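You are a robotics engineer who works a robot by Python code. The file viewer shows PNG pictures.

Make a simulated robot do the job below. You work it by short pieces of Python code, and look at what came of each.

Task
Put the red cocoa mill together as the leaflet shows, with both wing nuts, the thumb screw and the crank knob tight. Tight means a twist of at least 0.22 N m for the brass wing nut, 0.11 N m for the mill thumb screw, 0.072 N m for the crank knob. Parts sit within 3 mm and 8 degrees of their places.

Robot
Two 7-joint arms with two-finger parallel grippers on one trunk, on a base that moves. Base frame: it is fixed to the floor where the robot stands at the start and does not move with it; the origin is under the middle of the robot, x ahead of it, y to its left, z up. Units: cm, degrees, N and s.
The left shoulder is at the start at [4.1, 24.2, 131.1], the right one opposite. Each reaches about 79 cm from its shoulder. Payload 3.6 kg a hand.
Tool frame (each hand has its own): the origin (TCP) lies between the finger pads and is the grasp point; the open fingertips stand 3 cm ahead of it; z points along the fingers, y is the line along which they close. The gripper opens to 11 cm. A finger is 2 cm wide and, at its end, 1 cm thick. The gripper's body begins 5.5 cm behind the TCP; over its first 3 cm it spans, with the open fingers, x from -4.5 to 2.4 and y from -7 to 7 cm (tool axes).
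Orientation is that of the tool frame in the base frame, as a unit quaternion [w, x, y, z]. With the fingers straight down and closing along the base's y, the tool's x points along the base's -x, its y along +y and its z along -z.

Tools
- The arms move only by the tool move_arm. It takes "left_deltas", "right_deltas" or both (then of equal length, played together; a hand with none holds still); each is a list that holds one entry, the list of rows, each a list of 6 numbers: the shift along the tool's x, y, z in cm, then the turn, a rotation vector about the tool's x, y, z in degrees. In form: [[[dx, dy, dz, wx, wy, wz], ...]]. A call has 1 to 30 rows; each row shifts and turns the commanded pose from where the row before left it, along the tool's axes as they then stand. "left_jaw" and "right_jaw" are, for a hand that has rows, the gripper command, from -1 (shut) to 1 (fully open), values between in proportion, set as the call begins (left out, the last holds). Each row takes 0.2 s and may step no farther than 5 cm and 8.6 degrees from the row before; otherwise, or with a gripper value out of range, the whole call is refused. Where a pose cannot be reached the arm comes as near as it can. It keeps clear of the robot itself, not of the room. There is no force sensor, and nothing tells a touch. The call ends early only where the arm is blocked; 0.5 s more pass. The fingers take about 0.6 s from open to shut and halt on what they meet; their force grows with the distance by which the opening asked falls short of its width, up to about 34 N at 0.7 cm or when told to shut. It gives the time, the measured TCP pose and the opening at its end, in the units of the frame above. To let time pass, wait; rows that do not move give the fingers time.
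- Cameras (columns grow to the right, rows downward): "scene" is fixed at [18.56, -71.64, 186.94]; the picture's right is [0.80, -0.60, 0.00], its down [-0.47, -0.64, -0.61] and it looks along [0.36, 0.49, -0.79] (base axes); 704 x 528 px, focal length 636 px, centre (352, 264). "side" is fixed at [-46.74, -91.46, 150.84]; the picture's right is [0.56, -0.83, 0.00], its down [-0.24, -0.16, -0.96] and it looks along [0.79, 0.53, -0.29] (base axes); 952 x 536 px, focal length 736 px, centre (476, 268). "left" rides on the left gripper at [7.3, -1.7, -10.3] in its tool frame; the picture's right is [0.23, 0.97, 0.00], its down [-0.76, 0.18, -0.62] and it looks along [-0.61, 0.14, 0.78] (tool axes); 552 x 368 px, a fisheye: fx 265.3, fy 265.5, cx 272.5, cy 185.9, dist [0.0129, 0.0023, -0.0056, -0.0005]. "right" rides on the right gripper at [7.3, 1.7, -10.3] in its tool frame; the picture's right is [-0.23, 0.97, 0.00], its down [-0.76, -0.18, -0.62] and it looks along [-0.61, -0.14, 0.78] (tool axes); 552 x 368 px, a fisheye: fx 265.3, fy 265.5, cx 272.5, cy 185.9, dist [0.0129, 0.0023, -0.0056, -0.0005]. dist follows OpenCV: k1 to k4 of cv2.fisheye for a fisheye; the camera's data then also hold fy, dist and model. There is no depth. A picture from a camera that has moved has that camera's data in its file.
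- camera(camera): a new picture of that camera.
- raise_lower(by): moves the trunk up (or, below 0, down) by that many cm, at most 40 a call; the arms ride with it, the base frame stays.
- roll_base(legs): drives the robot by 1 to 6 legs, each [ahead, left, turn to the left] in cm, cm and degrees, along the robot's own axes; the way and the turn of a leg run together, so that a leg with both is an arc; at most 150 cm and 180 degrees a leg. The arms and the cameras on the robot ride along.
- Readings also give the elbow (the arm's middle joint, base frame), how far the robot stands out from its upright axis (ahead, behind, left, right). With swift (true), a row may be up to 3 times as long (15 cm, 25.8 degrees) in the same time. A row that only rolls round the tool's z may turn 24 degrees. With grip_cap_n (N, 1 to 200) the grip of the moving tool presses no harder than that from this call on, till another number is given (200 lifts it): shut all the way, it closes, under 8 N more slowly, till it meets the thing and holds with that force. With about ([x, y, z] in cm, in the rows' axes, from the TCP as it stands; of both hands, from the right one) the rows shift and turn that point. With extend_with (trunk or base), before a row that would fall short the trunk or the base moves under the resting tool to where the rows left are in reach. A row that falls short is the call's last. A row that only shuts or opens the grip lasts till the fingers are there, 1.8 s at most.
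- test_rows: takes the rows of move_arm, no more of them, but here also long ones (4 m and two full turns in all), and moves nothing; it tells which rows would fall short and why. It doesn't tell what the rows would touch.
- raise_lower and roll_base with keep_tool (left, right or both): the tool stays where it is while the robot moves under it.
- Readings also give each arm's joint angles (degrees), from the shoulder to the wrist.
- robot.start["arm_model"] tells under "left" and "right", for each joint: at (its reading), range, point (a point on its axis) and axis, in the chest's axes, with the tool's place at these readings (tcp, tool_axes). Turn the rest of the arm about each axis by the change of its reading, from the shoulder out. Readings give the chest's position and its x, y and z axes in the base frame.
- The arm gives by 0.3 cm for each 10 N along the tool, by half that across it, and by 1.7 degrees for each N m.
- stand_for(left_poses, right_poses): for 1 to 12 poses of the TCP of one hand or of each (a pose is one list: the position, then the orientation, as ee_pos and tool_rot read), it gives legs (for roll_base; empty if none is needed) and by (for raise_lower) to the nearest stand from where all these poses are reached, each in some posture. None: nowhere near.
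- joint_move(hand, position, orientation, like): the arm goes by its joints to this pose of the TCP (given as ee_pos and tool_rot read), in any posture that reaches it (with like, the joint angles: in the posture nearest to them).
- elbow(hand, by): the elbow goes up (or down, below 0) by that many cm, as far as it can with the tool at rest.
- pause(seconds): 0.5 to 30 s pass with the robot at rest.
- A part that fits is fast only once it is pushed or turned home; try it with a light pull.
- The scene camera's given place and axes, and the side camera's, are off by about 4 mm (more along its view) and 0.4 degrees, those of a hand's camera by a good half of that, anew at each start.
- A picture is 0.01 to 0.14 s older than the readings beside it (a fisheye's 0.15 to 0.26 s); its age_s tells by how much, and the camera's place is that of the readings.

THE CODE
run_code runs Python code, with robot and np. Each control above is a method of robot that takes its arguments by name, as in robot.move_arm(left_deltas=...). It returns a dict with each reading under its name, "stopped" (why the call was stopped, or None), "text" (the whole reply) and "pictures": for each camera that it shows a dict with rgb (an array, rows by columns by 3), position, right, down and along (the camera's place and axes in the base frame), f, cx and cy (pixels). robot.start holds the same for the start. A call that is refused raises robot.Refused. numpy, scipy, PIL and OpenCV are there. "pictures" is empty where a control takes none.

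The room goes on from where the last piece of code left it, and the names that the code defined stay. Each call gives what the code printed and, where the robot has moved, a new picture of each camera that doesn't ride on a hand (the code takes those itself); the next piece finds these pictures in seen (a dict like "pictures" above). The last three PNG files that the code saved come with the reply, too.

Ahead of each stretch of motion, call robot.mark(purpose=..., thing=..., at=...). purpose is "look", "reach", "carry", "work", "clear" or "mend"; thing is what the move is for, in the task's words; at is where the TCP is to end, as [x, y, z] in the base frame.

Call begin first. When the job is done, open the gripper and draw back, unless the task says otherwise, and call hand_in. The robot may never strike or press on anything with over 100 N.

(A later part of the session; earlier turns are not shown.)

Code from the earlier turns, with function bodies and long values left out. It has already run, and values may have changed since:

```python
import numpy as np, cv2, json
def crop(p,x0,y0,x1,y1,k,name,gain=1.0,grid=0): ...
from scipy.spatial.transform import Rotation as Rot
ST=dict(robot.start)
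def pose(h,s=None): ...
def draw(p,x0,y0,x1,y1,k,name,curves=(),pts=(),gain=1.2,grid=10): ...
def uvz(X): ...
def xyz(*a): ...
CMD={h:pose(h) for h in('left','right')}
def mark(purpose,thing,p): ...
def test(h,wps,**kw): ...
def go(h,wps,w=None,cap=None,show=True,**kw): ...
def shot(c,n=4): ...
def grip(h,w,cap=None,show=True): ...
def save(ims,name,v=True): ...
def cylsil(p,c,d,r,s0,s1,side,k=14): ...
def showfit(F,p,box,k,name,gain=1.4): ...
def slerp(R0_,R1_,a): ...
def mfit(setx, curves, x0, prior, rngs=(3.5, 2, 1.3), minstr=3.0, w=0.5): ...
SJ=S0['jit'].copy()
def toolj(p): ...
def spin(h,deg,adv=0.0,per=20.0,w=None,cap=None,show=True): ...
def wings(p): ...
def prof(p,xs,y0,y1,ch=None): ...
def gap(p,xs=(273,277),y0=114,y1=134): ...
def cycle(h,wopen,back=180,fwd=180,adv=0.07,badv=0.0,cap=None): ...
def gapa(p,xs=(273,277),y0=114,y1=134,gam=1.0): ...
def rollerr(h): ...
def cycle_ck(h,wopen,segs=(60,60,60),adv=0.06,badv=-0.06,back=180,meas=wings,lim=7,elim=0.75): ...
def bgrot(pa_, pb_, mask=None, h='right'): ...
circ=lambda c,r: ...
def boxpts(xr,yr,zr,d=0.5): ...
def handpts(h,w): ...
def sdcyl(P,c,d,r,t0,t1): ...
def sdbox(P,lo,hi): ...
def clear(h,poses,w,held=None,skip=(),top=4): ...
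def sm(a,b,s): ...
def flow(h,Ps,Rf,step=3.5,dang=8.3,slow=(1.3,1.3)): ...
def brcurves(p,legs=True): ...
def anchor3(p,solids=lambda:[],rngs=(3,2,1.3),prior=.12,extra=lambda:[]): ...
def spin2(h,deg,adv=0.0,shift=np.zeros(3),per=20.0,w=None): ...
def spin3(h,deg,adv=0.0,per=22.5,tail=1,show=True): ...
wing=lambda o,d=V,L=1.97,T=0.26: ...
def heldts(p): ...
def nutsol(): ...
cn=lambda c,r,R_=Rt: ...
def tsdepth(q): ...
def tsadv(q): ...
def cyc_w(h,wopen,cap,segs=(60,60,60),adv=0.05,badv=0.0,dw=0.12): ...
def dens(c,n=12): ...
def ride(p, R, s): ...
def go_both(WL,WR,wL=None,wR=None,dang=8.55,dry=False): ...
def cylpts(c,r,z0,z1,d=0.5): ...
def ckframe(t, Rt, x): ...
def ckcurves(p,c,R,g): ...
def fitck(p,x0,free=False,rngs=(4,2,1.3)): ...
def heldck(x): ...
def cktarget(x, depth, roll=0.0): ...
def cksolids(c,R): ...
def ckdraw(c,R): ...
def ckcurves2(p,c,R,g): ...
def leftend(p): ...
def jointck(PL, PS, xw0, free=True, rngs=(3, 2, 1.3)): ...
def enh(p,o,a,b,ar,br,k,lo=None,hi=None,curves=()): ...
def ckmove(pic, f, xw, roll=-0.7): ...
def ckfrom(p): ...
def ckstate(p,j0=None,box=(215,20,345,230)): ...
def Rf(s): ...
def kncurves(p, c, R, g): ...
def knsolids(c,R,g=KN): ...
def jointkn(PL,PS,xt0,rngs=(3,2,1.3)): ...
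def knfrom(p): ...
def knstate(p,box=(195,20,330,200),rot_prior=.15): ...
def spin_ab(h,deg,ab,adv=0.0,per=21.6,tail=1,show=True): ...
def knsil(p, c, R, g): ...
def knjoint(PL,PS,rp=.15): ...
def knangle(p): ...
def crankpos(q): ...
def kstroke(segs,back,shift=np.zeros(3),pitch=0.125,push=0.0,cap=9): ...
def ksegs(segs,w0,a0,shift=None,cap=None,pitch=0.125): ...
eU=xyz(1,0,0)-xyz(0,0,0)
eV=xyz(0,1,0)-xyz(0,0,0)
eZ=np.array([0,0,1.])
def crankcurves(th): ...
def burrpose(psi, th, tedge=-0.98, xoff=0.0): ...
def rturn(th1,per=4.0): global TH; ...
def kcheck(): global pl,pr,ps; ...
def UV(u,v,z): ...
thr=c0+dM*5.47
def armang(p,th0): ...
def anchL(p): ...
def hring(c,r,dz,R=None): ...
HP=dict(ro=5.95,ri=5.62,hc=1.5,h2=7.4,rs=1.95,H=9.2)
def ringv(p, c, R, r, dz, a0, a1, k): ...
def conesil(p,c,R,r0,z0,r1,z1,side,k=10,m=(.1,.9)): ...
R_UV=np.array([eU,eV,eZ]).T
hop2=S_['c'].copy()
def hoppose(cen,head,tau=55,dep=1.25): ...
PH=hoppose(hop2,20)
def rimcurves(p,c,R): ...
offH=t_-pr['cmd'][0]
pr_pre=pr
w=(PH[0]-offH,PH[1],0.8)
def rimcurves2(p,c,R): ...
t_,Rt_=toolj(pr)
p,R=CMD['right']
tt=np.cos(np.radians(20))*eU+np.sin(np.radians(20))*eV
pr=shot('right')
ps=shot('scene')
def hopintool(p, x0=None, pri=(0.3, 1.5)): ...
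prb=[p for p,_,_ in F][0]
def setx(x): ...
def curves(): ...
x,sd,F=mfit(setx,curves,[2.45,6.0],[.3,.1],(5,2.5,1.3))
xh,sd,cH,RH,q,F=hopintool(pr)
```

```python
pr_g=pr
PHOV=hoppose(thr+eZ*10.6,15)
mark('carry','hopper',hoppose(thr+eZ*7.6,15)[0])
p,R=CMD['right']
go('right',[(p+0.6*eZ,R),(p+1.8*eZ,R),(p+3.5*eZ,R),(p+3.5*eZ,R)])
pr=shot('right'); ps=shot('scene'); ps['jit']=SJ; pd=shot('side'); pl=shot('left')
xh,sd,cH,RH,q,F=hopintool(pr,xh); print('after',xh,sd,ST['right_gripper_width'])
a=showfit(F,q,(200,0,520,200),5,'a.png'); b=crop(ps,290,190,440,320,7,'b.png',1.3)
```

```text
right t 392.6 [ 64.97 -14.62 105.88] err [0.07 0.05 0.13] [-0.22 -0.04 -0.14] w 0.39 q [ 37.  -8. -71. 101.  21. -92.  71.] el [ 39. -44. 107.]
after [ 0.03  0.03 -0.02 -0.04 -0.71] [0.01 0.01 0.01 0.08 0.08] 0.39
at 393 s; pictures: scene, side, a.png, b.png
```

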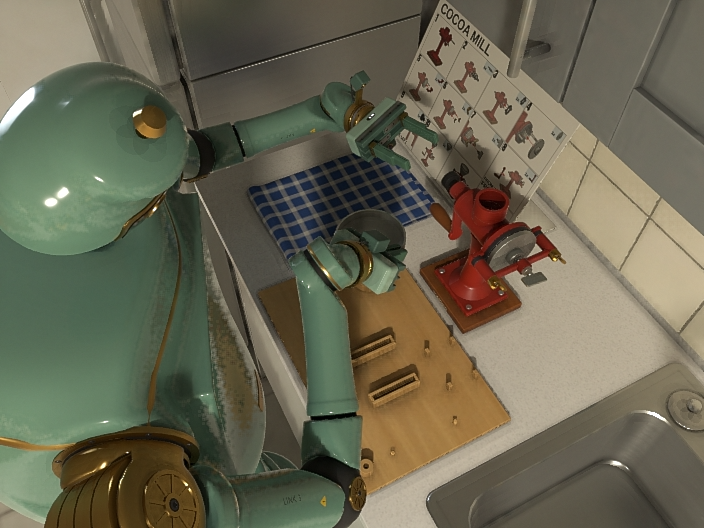

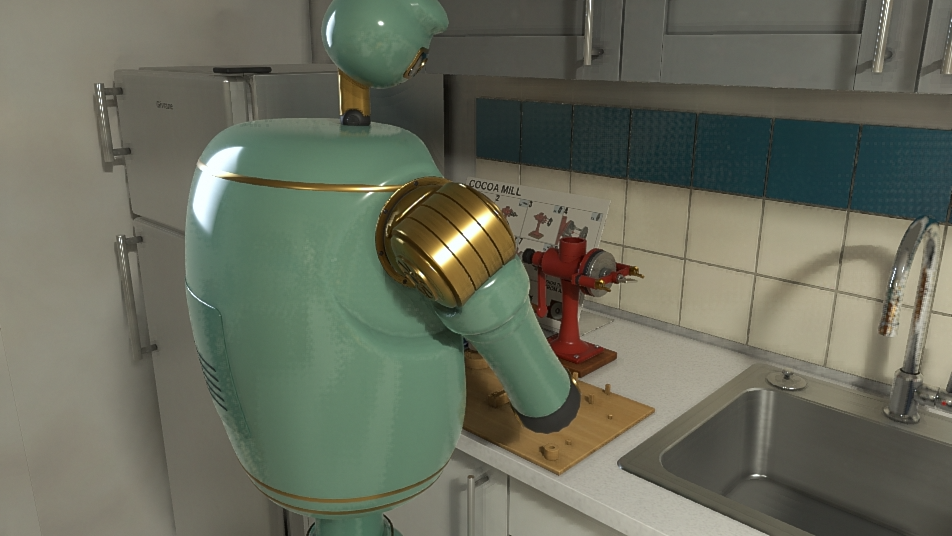

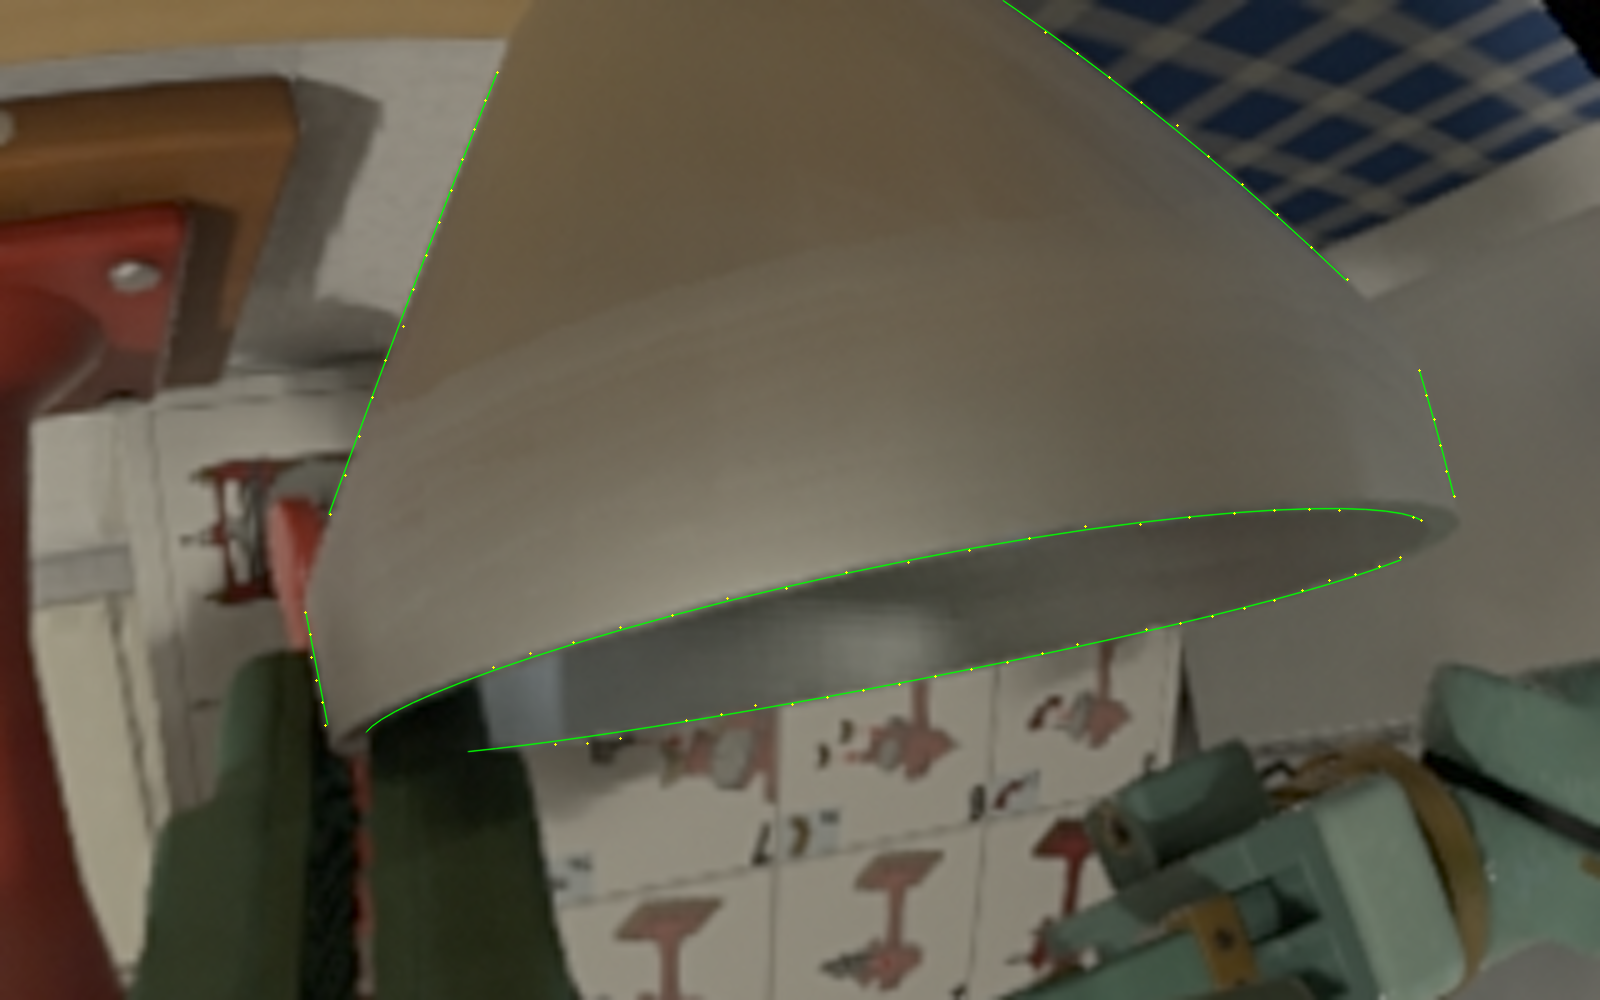

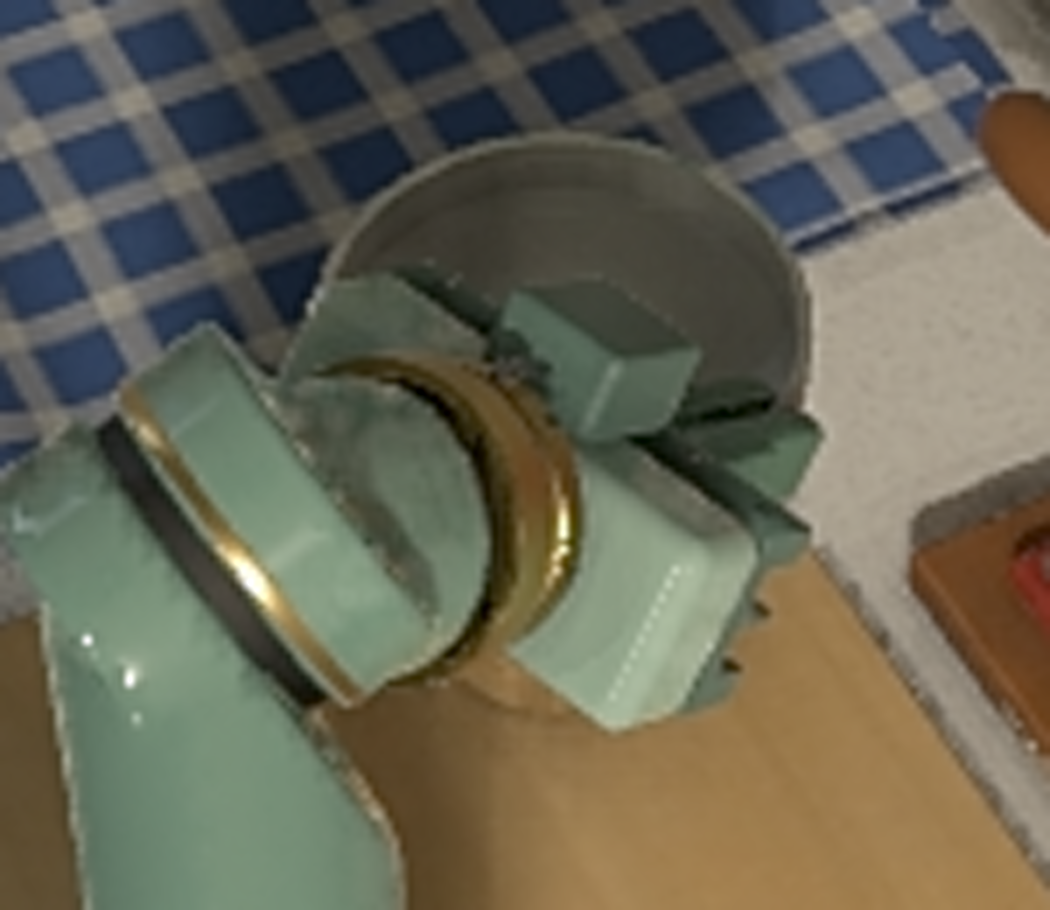

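```python
a_=np.linspace(0,2*np.pi,24,endpoint=False)
HL=np.array([[r*np.cos(t),r*np.sin(t),z] for z,r in [(0,6),(-1.5,6),(-3,5.15),(-4.5,4.3),(-6,3.45),(-7.6,2.55),(-8.6,2),(-10.2,2)] for t in a_])
heldH=cH+HL@RH.T
def toolfor(cen,head):
    # tool pose that puts the held hopper upright with its rim's centre at cen
    R=hoppose(cen,head)[1]; ax=R@RH[:,2]; v=np.cross(ax,eZ); R=Rot.from_rotvec(v).as_matrix()@R
    return cen-R@cH,R
PHOV=toolfor(thr+eZ*11.2,15)
p,R=CMD['right']; R0_=R
Ps=[p,xyz(65.2,-15.6,114),xyz(67.5,-17.6,123),xyz(73,-21,127.2),PHOV[0]-offH*0.5]
W=flow('right',Ps,lambda s: slerp(R0_,PHOV[1],s),step=3.0,slow=(1.0,0.9))
print(len(W),clear('right',W,0.4,held=heldH,skip=('hopper','mill_rest'),top=5))
LP=np.vstack(list(handpts('left',6).values())); LP=CMD['left'][0]+LP@CMD['left'][1].T
from scipy.spatial import cKDTree
T_=cKDTree(LP); RP=np.vstack(list(handpts('right',.4).values())+[heldH])
print('left hand',min(T_.query(w[0]+RP@w[1].T)[0].min() for w in W))
print(test('right',W,dang=8.55))
```

```text
14 [((0.95, 11), ('held', 'mill')), ((1.75, 13), ('wrist', 'cupboard')), ((3.87, 0), ('held', 'board')), ((4.57, 0), ('held', 'counter')), ((5.97, 13), ('body', 'cupboard'))]
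left hand 4.820503256098363
every row is in reach
at 393 s; pictures: scene, side
```

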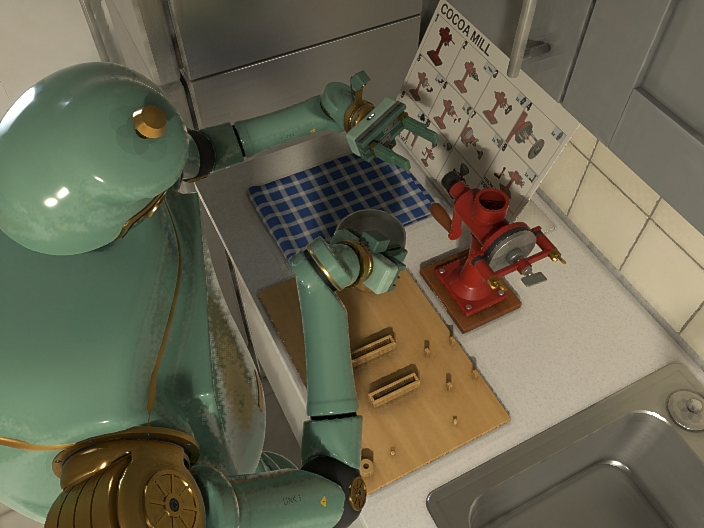

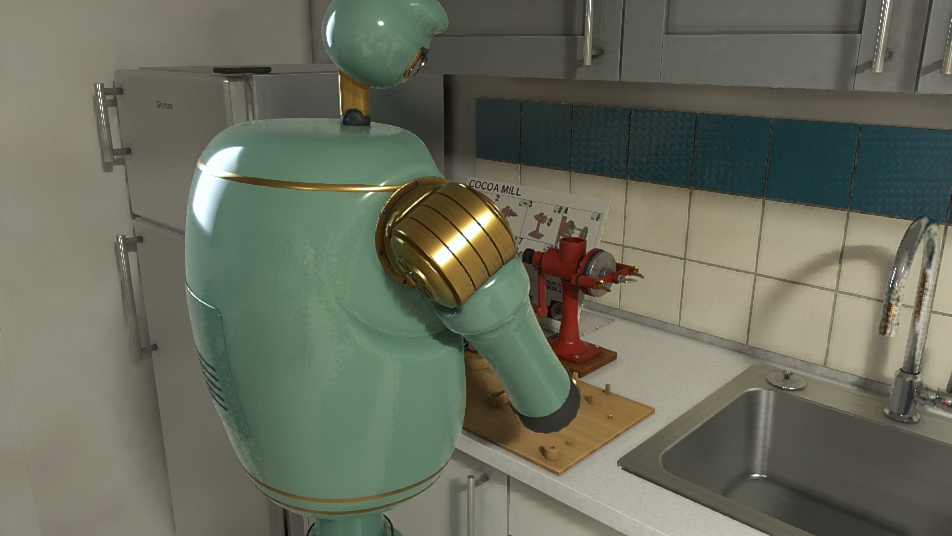

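```python
ps_free=ps; pd_free=pd
go('right',W+[W[-1]],dang=8.55)
pr=shot('right'); ps=shot('scene'); ps['jit']=SJ; pd=shot('side'); pl=shot('left')
xh,sd,cH,RH,q,F=hopintool(pr,xh); print('in hand',xh,sd,ST['right_gripper_width'])
a=crop(pl,190,0,380,190,7,'a.png',1.3); b=crop(pr,0,0,552,368,2,'b.png',1.3)
```

```text
right t 395.8 [ 79.92 -24.73 127.74] err [-0.01  0.05 -0.03] [ 0.1   0.15 -0.26] w 0.39 q [  72.  -10.  -48.   83.   55. -102.   64.] el [ 50. -47. 122.]
in hand [ 0.07  0.06 -0.14 -0.69 -0.93] [0.02 0.02 0.02 0.09 0.16] 0.39
at 396 s; pictures: scene, side, a.png, b.png
```

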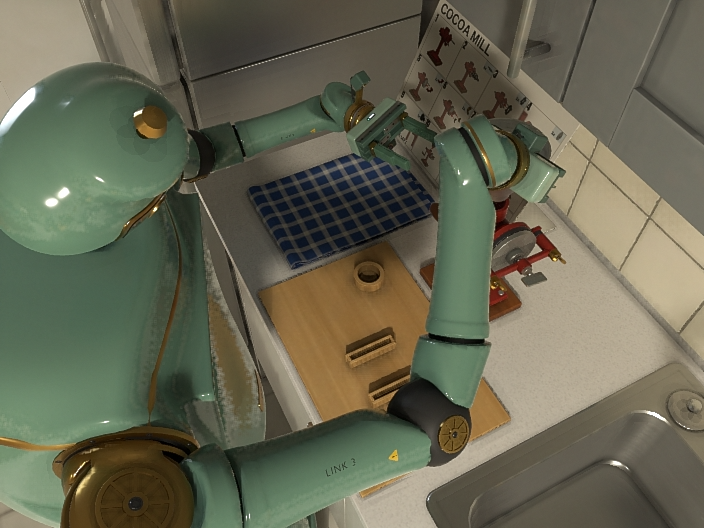

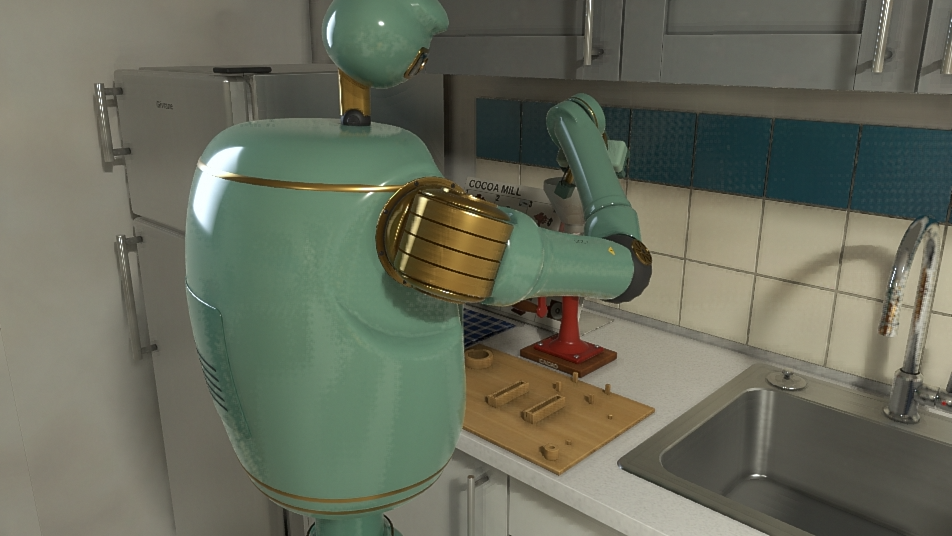

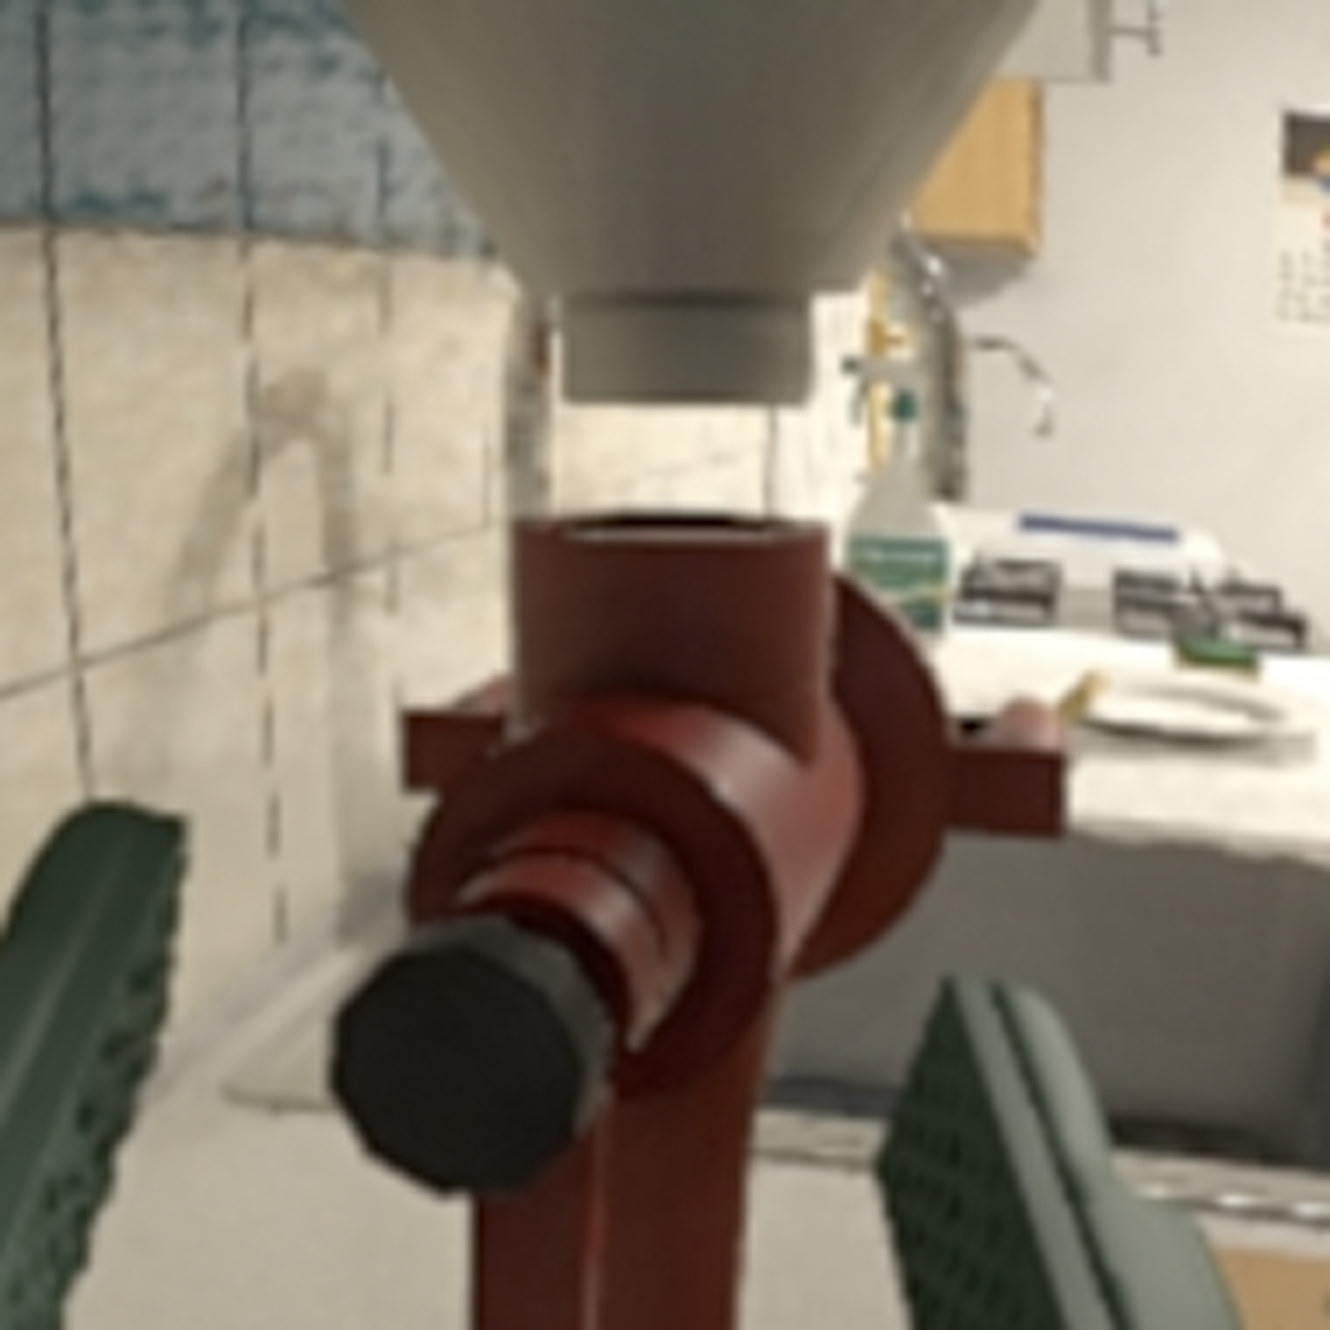

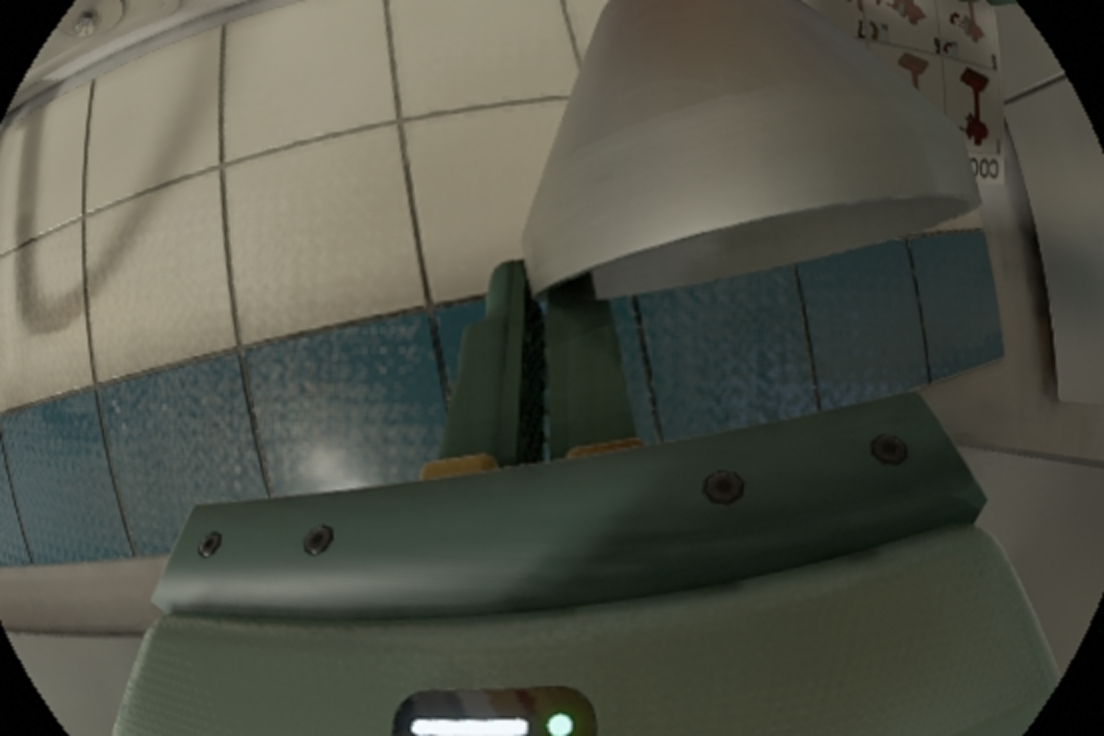

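```python
xL,FL=anchL(pl); print('left jit',xL)
xS,FS=anchL(pd_free); print('side jit',xS); pd['jit']=pd_free['jit']
HP.update(H=9.3,rs=1.95,h2=7.6,r2=2.52)
tR,RR=pose('right'); cw=tR+RR@cH; Rw_=RR@RH; print(uvz(cw),uvz(Rw_[:,2])*57.3)
def hcurves(p,c,R):
    return [ringv(p,c,R,6.0,0,0,360,60)[0]]+[cylsil(p,c,R[:,2],6.0,-1.5,0,s,6)[0] for s in(-1,1)]+[conesil(p,c,R,6.0,-1.5,HP['r2'],-HP['h2'],s,10,(0,1))[0] for s in(-1,1)]+[cylsil(p,c,R[:,2],HP['rs'],-HP['H'],-HP['h2'],s,6)[0] for s in(-1,1)]+[ringv(p,c,R,HP['rs'],-HP['H'],-90,90,20)[0]]
ims=[draw(pd,530,165,620,255,10,'t.png',hcurves(pd,cw,Rw_)+[hring(thr,2.58,0)],grid=0,gain=1.5),crop(pd,530,165,620,255,10,'t.png',1.5)]; save(ims,'a.png',False)
ims=[draw(ps,470,110,570,230,8,'t.png',hcurves(ps,cw,Rw_)+[hring(thr,2.58,0)],grid=0,gain=1.5),crop(ps,470,110,570,230,8,'t.png',1.5)]; save(ims,'b.png',False)
a=draw(pl,230,0,345,115,12,'c.png',hcurves(pl,cw,Rw_)+[hring(thr,2.58,0),hring(thr,2.02,0)],grid=0)
```

```text
left jit [ 0.07 -0.14 -0.07  0.18 -0.02  0.2 ]
side jit [ 0.04 -0.08  0.27 -0.04 -0.01 -0.19]
[ 79.79 -18.76 126.41] [-0.01  0.58 57.3 ]
at 396 s; pictures: t.png, b.png, c.png
```

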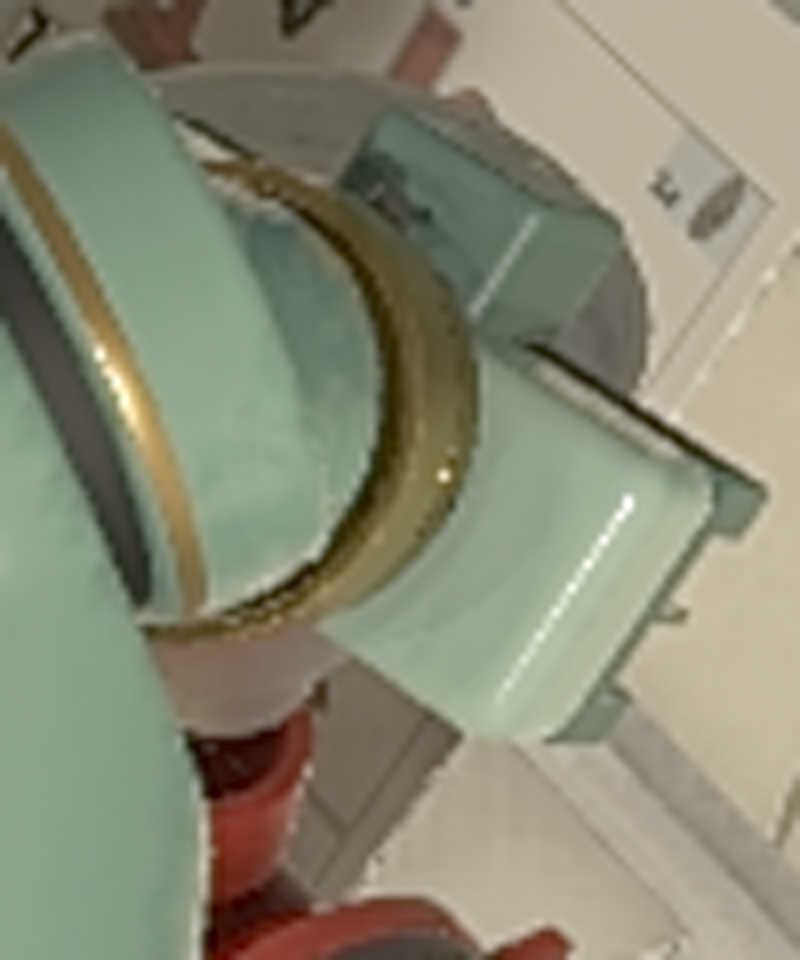

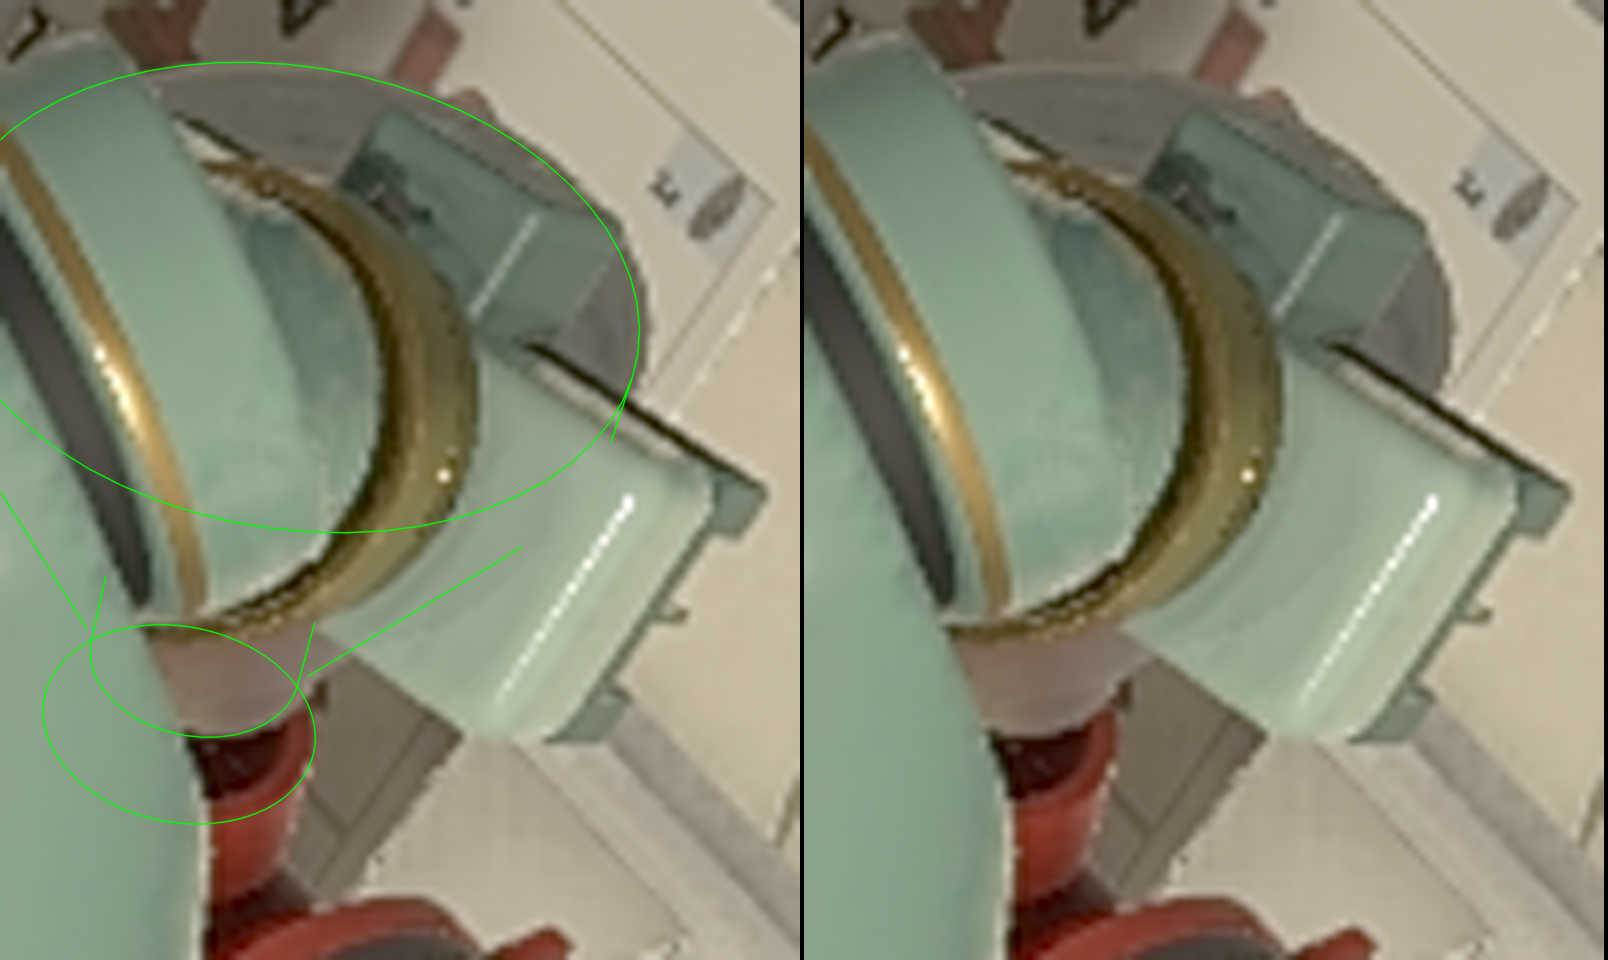

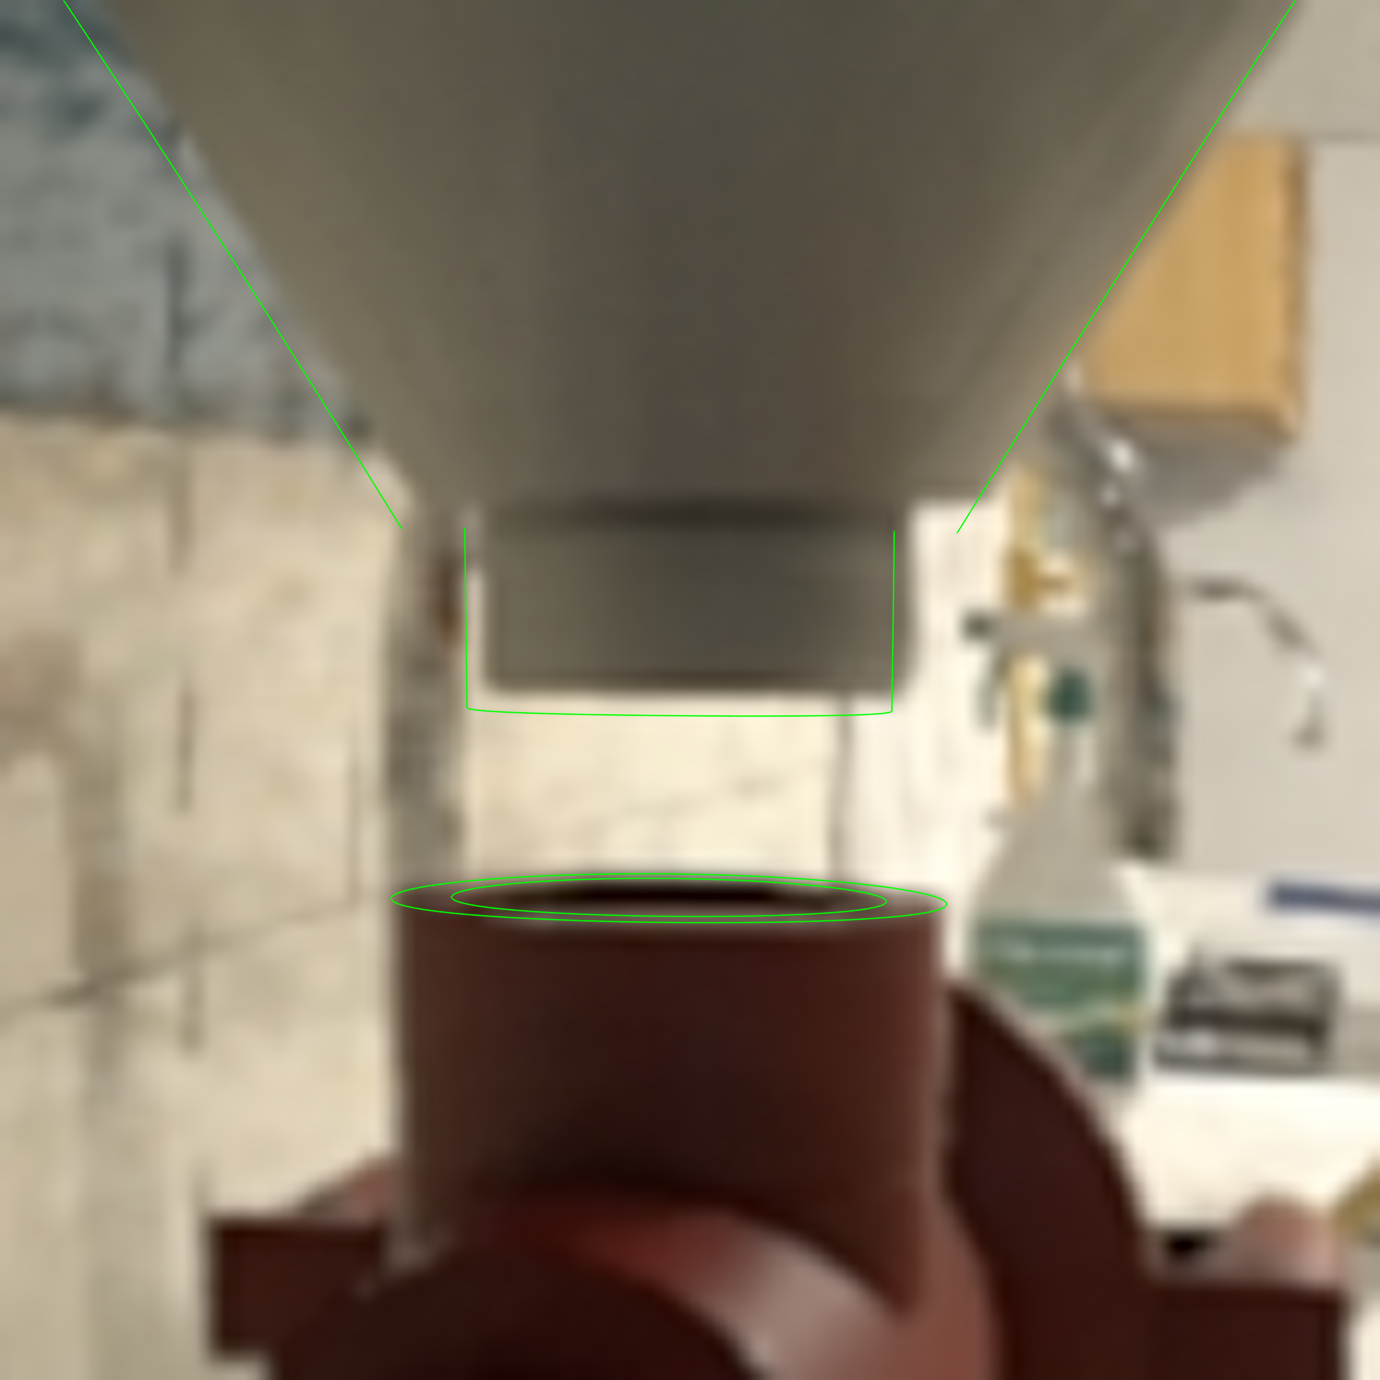

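View /workdir/runs/start0/a.png

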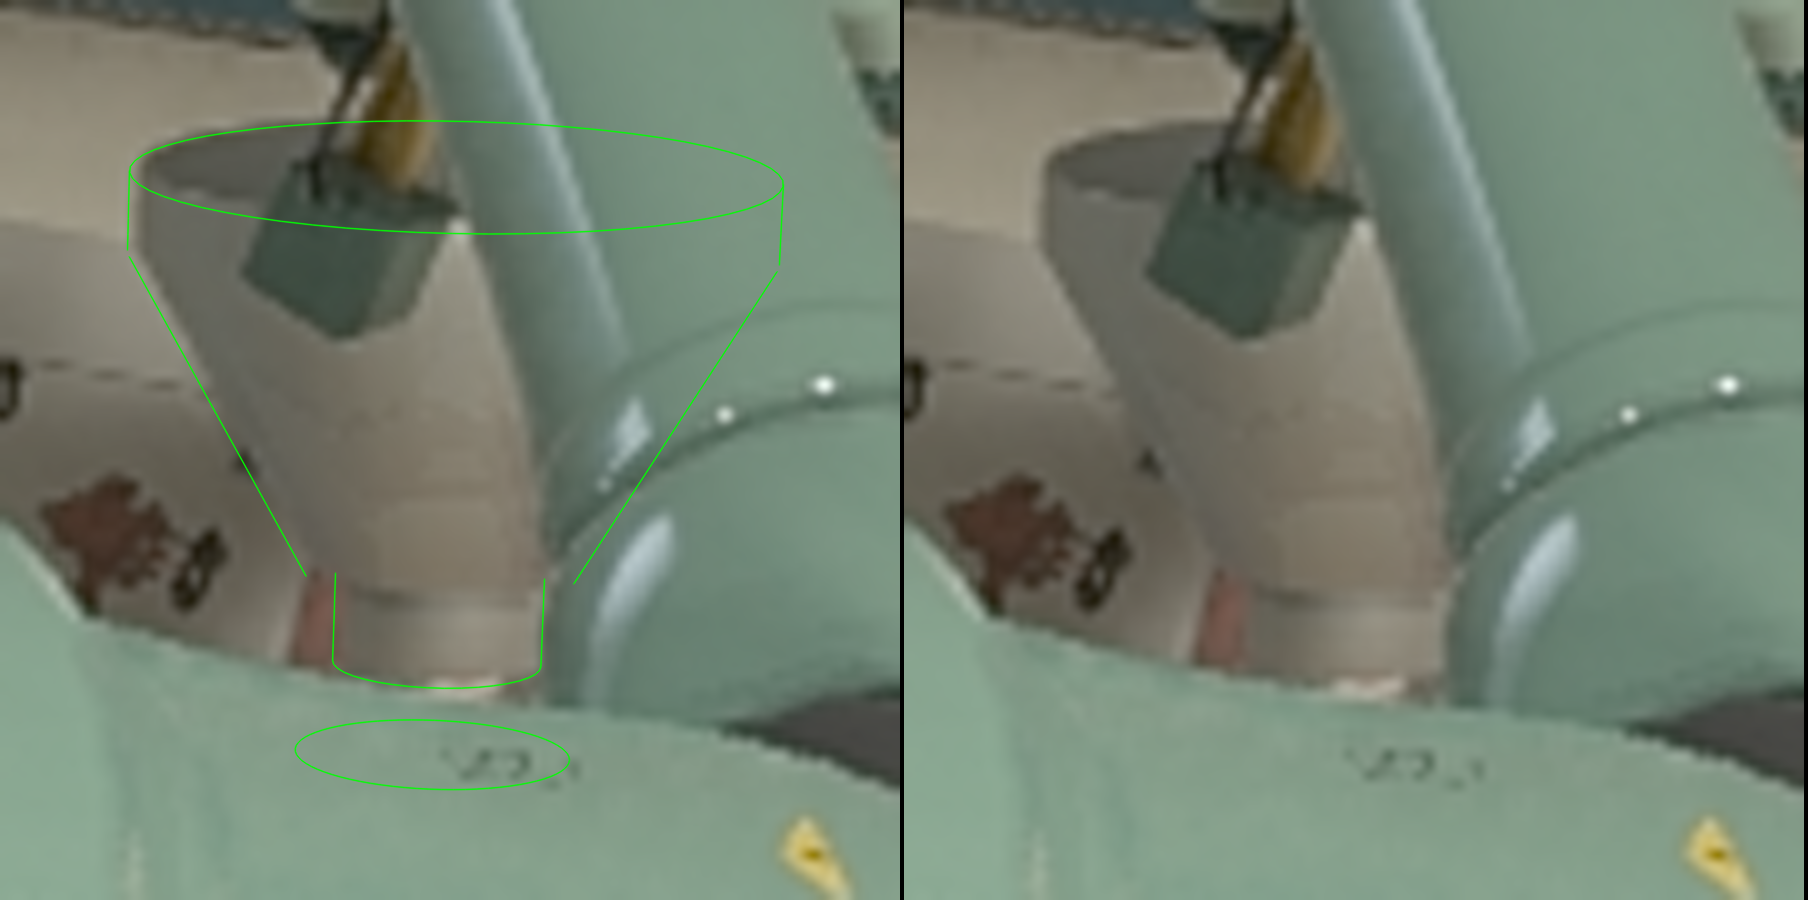

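```python
def throatcurves(p,kind):
    C=[cylsil(p,thr,eZ,2.585,-2.0,-0.25,s,10) for s in(-1,1)]
    if kind=='scene': C+=[ringv(p,thr,R_UV,2.585,0,100,260,24),ringv(p,thr,R_UV,2.02,0,-80,80,24)]
    if kind=='side': C+=[ringv(p,thr,R_UV,2.585,0,120,240,12)]
    return C
def tie(p,kind):
    j0=np.array(p['jit'],float).copy()
    def setx(x): p['jit']=j0+np.r_[x[0],x[1],0,0,0,0]
    def curves(): return [(p,X,T,[]) for X,T in throatcurves(p,kind)]
    x,sd,F=mfit(setx,curves,[0,0],[.2,.2 if kind!='left' else .01],(2,1.3,1.0),minstr=2); print(kind,'throat shift',x,sd); return F
ps_free['jit']=SJ.copy(); F1=tie(ps_free,'scene'); F2=tie(pd_free,'side'); F3=tie(pl,'left'); ps['jit']=ps_free['jit']; pd['jit']=pd_free['jit']
save([showfit(F1,ps_free,(470,180,520,230),12,'c.png'),showfit(F2,pd_free,(550,225,600,275),12,'c.png'),showfit(F3,pl,(260,60,315,110),12,'c.png')],'c.png',False)
def hopfit(pl,pd,ps,pr,shape=True,x0=None):
    xh_,sd_,cH_,RH_,q,Fq=hopintool(pr,xh,(.3,1.5)); tR,RR=pose('right',pr['st']); cw=tR+RR@cH_; Rw0=RR@RH_; s={}
    def setx(x):
        s['R']=Rot.from_rotvec(np.radians(x[3]*eU+x[4]*eV)).as_matrix()@Rw0; s['c']=cw+R_UV@x[:3]
        if shape: HP.update(H=x[5],rs=x[6],h2=x[7])
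    def curves():
        c,R=s['c'],s['R']; z=R[:,2]; H,rs,h2=HP['H'],HP['rs'],HP['h2']; r2=6-(h2-1.5)*0.5705
        C=[(pl,*conesil(pl,c,R,6,-1.5,r2,-h2,k,14,(.05,.93))) for k in(-1,1)]+[(pl,*cylsil(pl,c,z,rs,-H+.3,-h2-.3,k,6)) for k in(-1,1)]
        C+=[(pl,*ringv(pl,c,R,rs,-H,-50,50,8)),(pl,*ringv(pl,c,R,r2,-h2,-25,25,4))]
        if pd is not None: C+=[(pd,*conesil(pd,c,R,6,-1.5,r2,-h2,-1,8,(.05,.45))),(pd,*cylsil(pd,c,z,6,-1.4,-.2,-1,5)),(pd,*cylsil(pd,c,z,rs,-H+.3,-h2-.3,-1,5)),(pd,*ringv(pd,c,R,6,0,-160,-105,8))]
        if ps is not None: C+=[(ps,*ringv(ps,c,R,6,0,a,b,k)) for a,b,k in((80,102,6),(122,146,6),(166,200,8))]+[(ps,*ringv(ps,c,R,rs,-H,-5,55,7))]
        return [(p,X,T,[]) for p,X,T in C]
    n=8 if shape else 5
    x,sd,F=mfit(setx,curves,([0,0,0,0,0,9.2,1.95,7.45] if x0 is None else x0)[:n],[.25,.25,.2,.3,.3,.3,.05,.2][:n],(2.5,1.6,1.0),minstr=2)
    sp=s['c']-HP['H']*s['R'][:,2]
    print('x',x,'sd',sd,'\nspout-throat',uvz(sp-thr),'tilt',uvz(s['R'][:,2])*57.3,'rim-throat',uvz(s['c']-thr),'in hand',xh_)
    return s['c'],s['R'],sp,F
cW,RW,sp,F=hopfit(pl,pd,ps,pr)
save([showfit(F,pd,(530,165,620,255),10,'t.png'),showfit(F,ps,(470,110,570,230),8,'t.png')],'a.png',False); showfit(F,pl,(230,0,345,115),10,'b.png');
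```

```text
scene throat shift [0.02 0.03] [0.02 0.02]
side throat shift [ 0.05 -0.07] [0.02 0.04]
left throat shift [-0.02 -0.  ] [0.02 0.01]
x [-0.09 -0.34  0.15  0.27  0.05  9.28  1.97  7.53] sd [0.02 0.03 0.02 0.23 0.19 0.03 0.02 0.03] 
spout-throat [-0.18 -0.36  1.96] tilt [ 0.07  0.32 57.3 ] rim-throat [-0.17 -0.31 11.24] in hand [ 0.07  0.06 -0.14 -0.71 -0.9 ]
at 396 s; pictures: t.png, a.png, b.png
```

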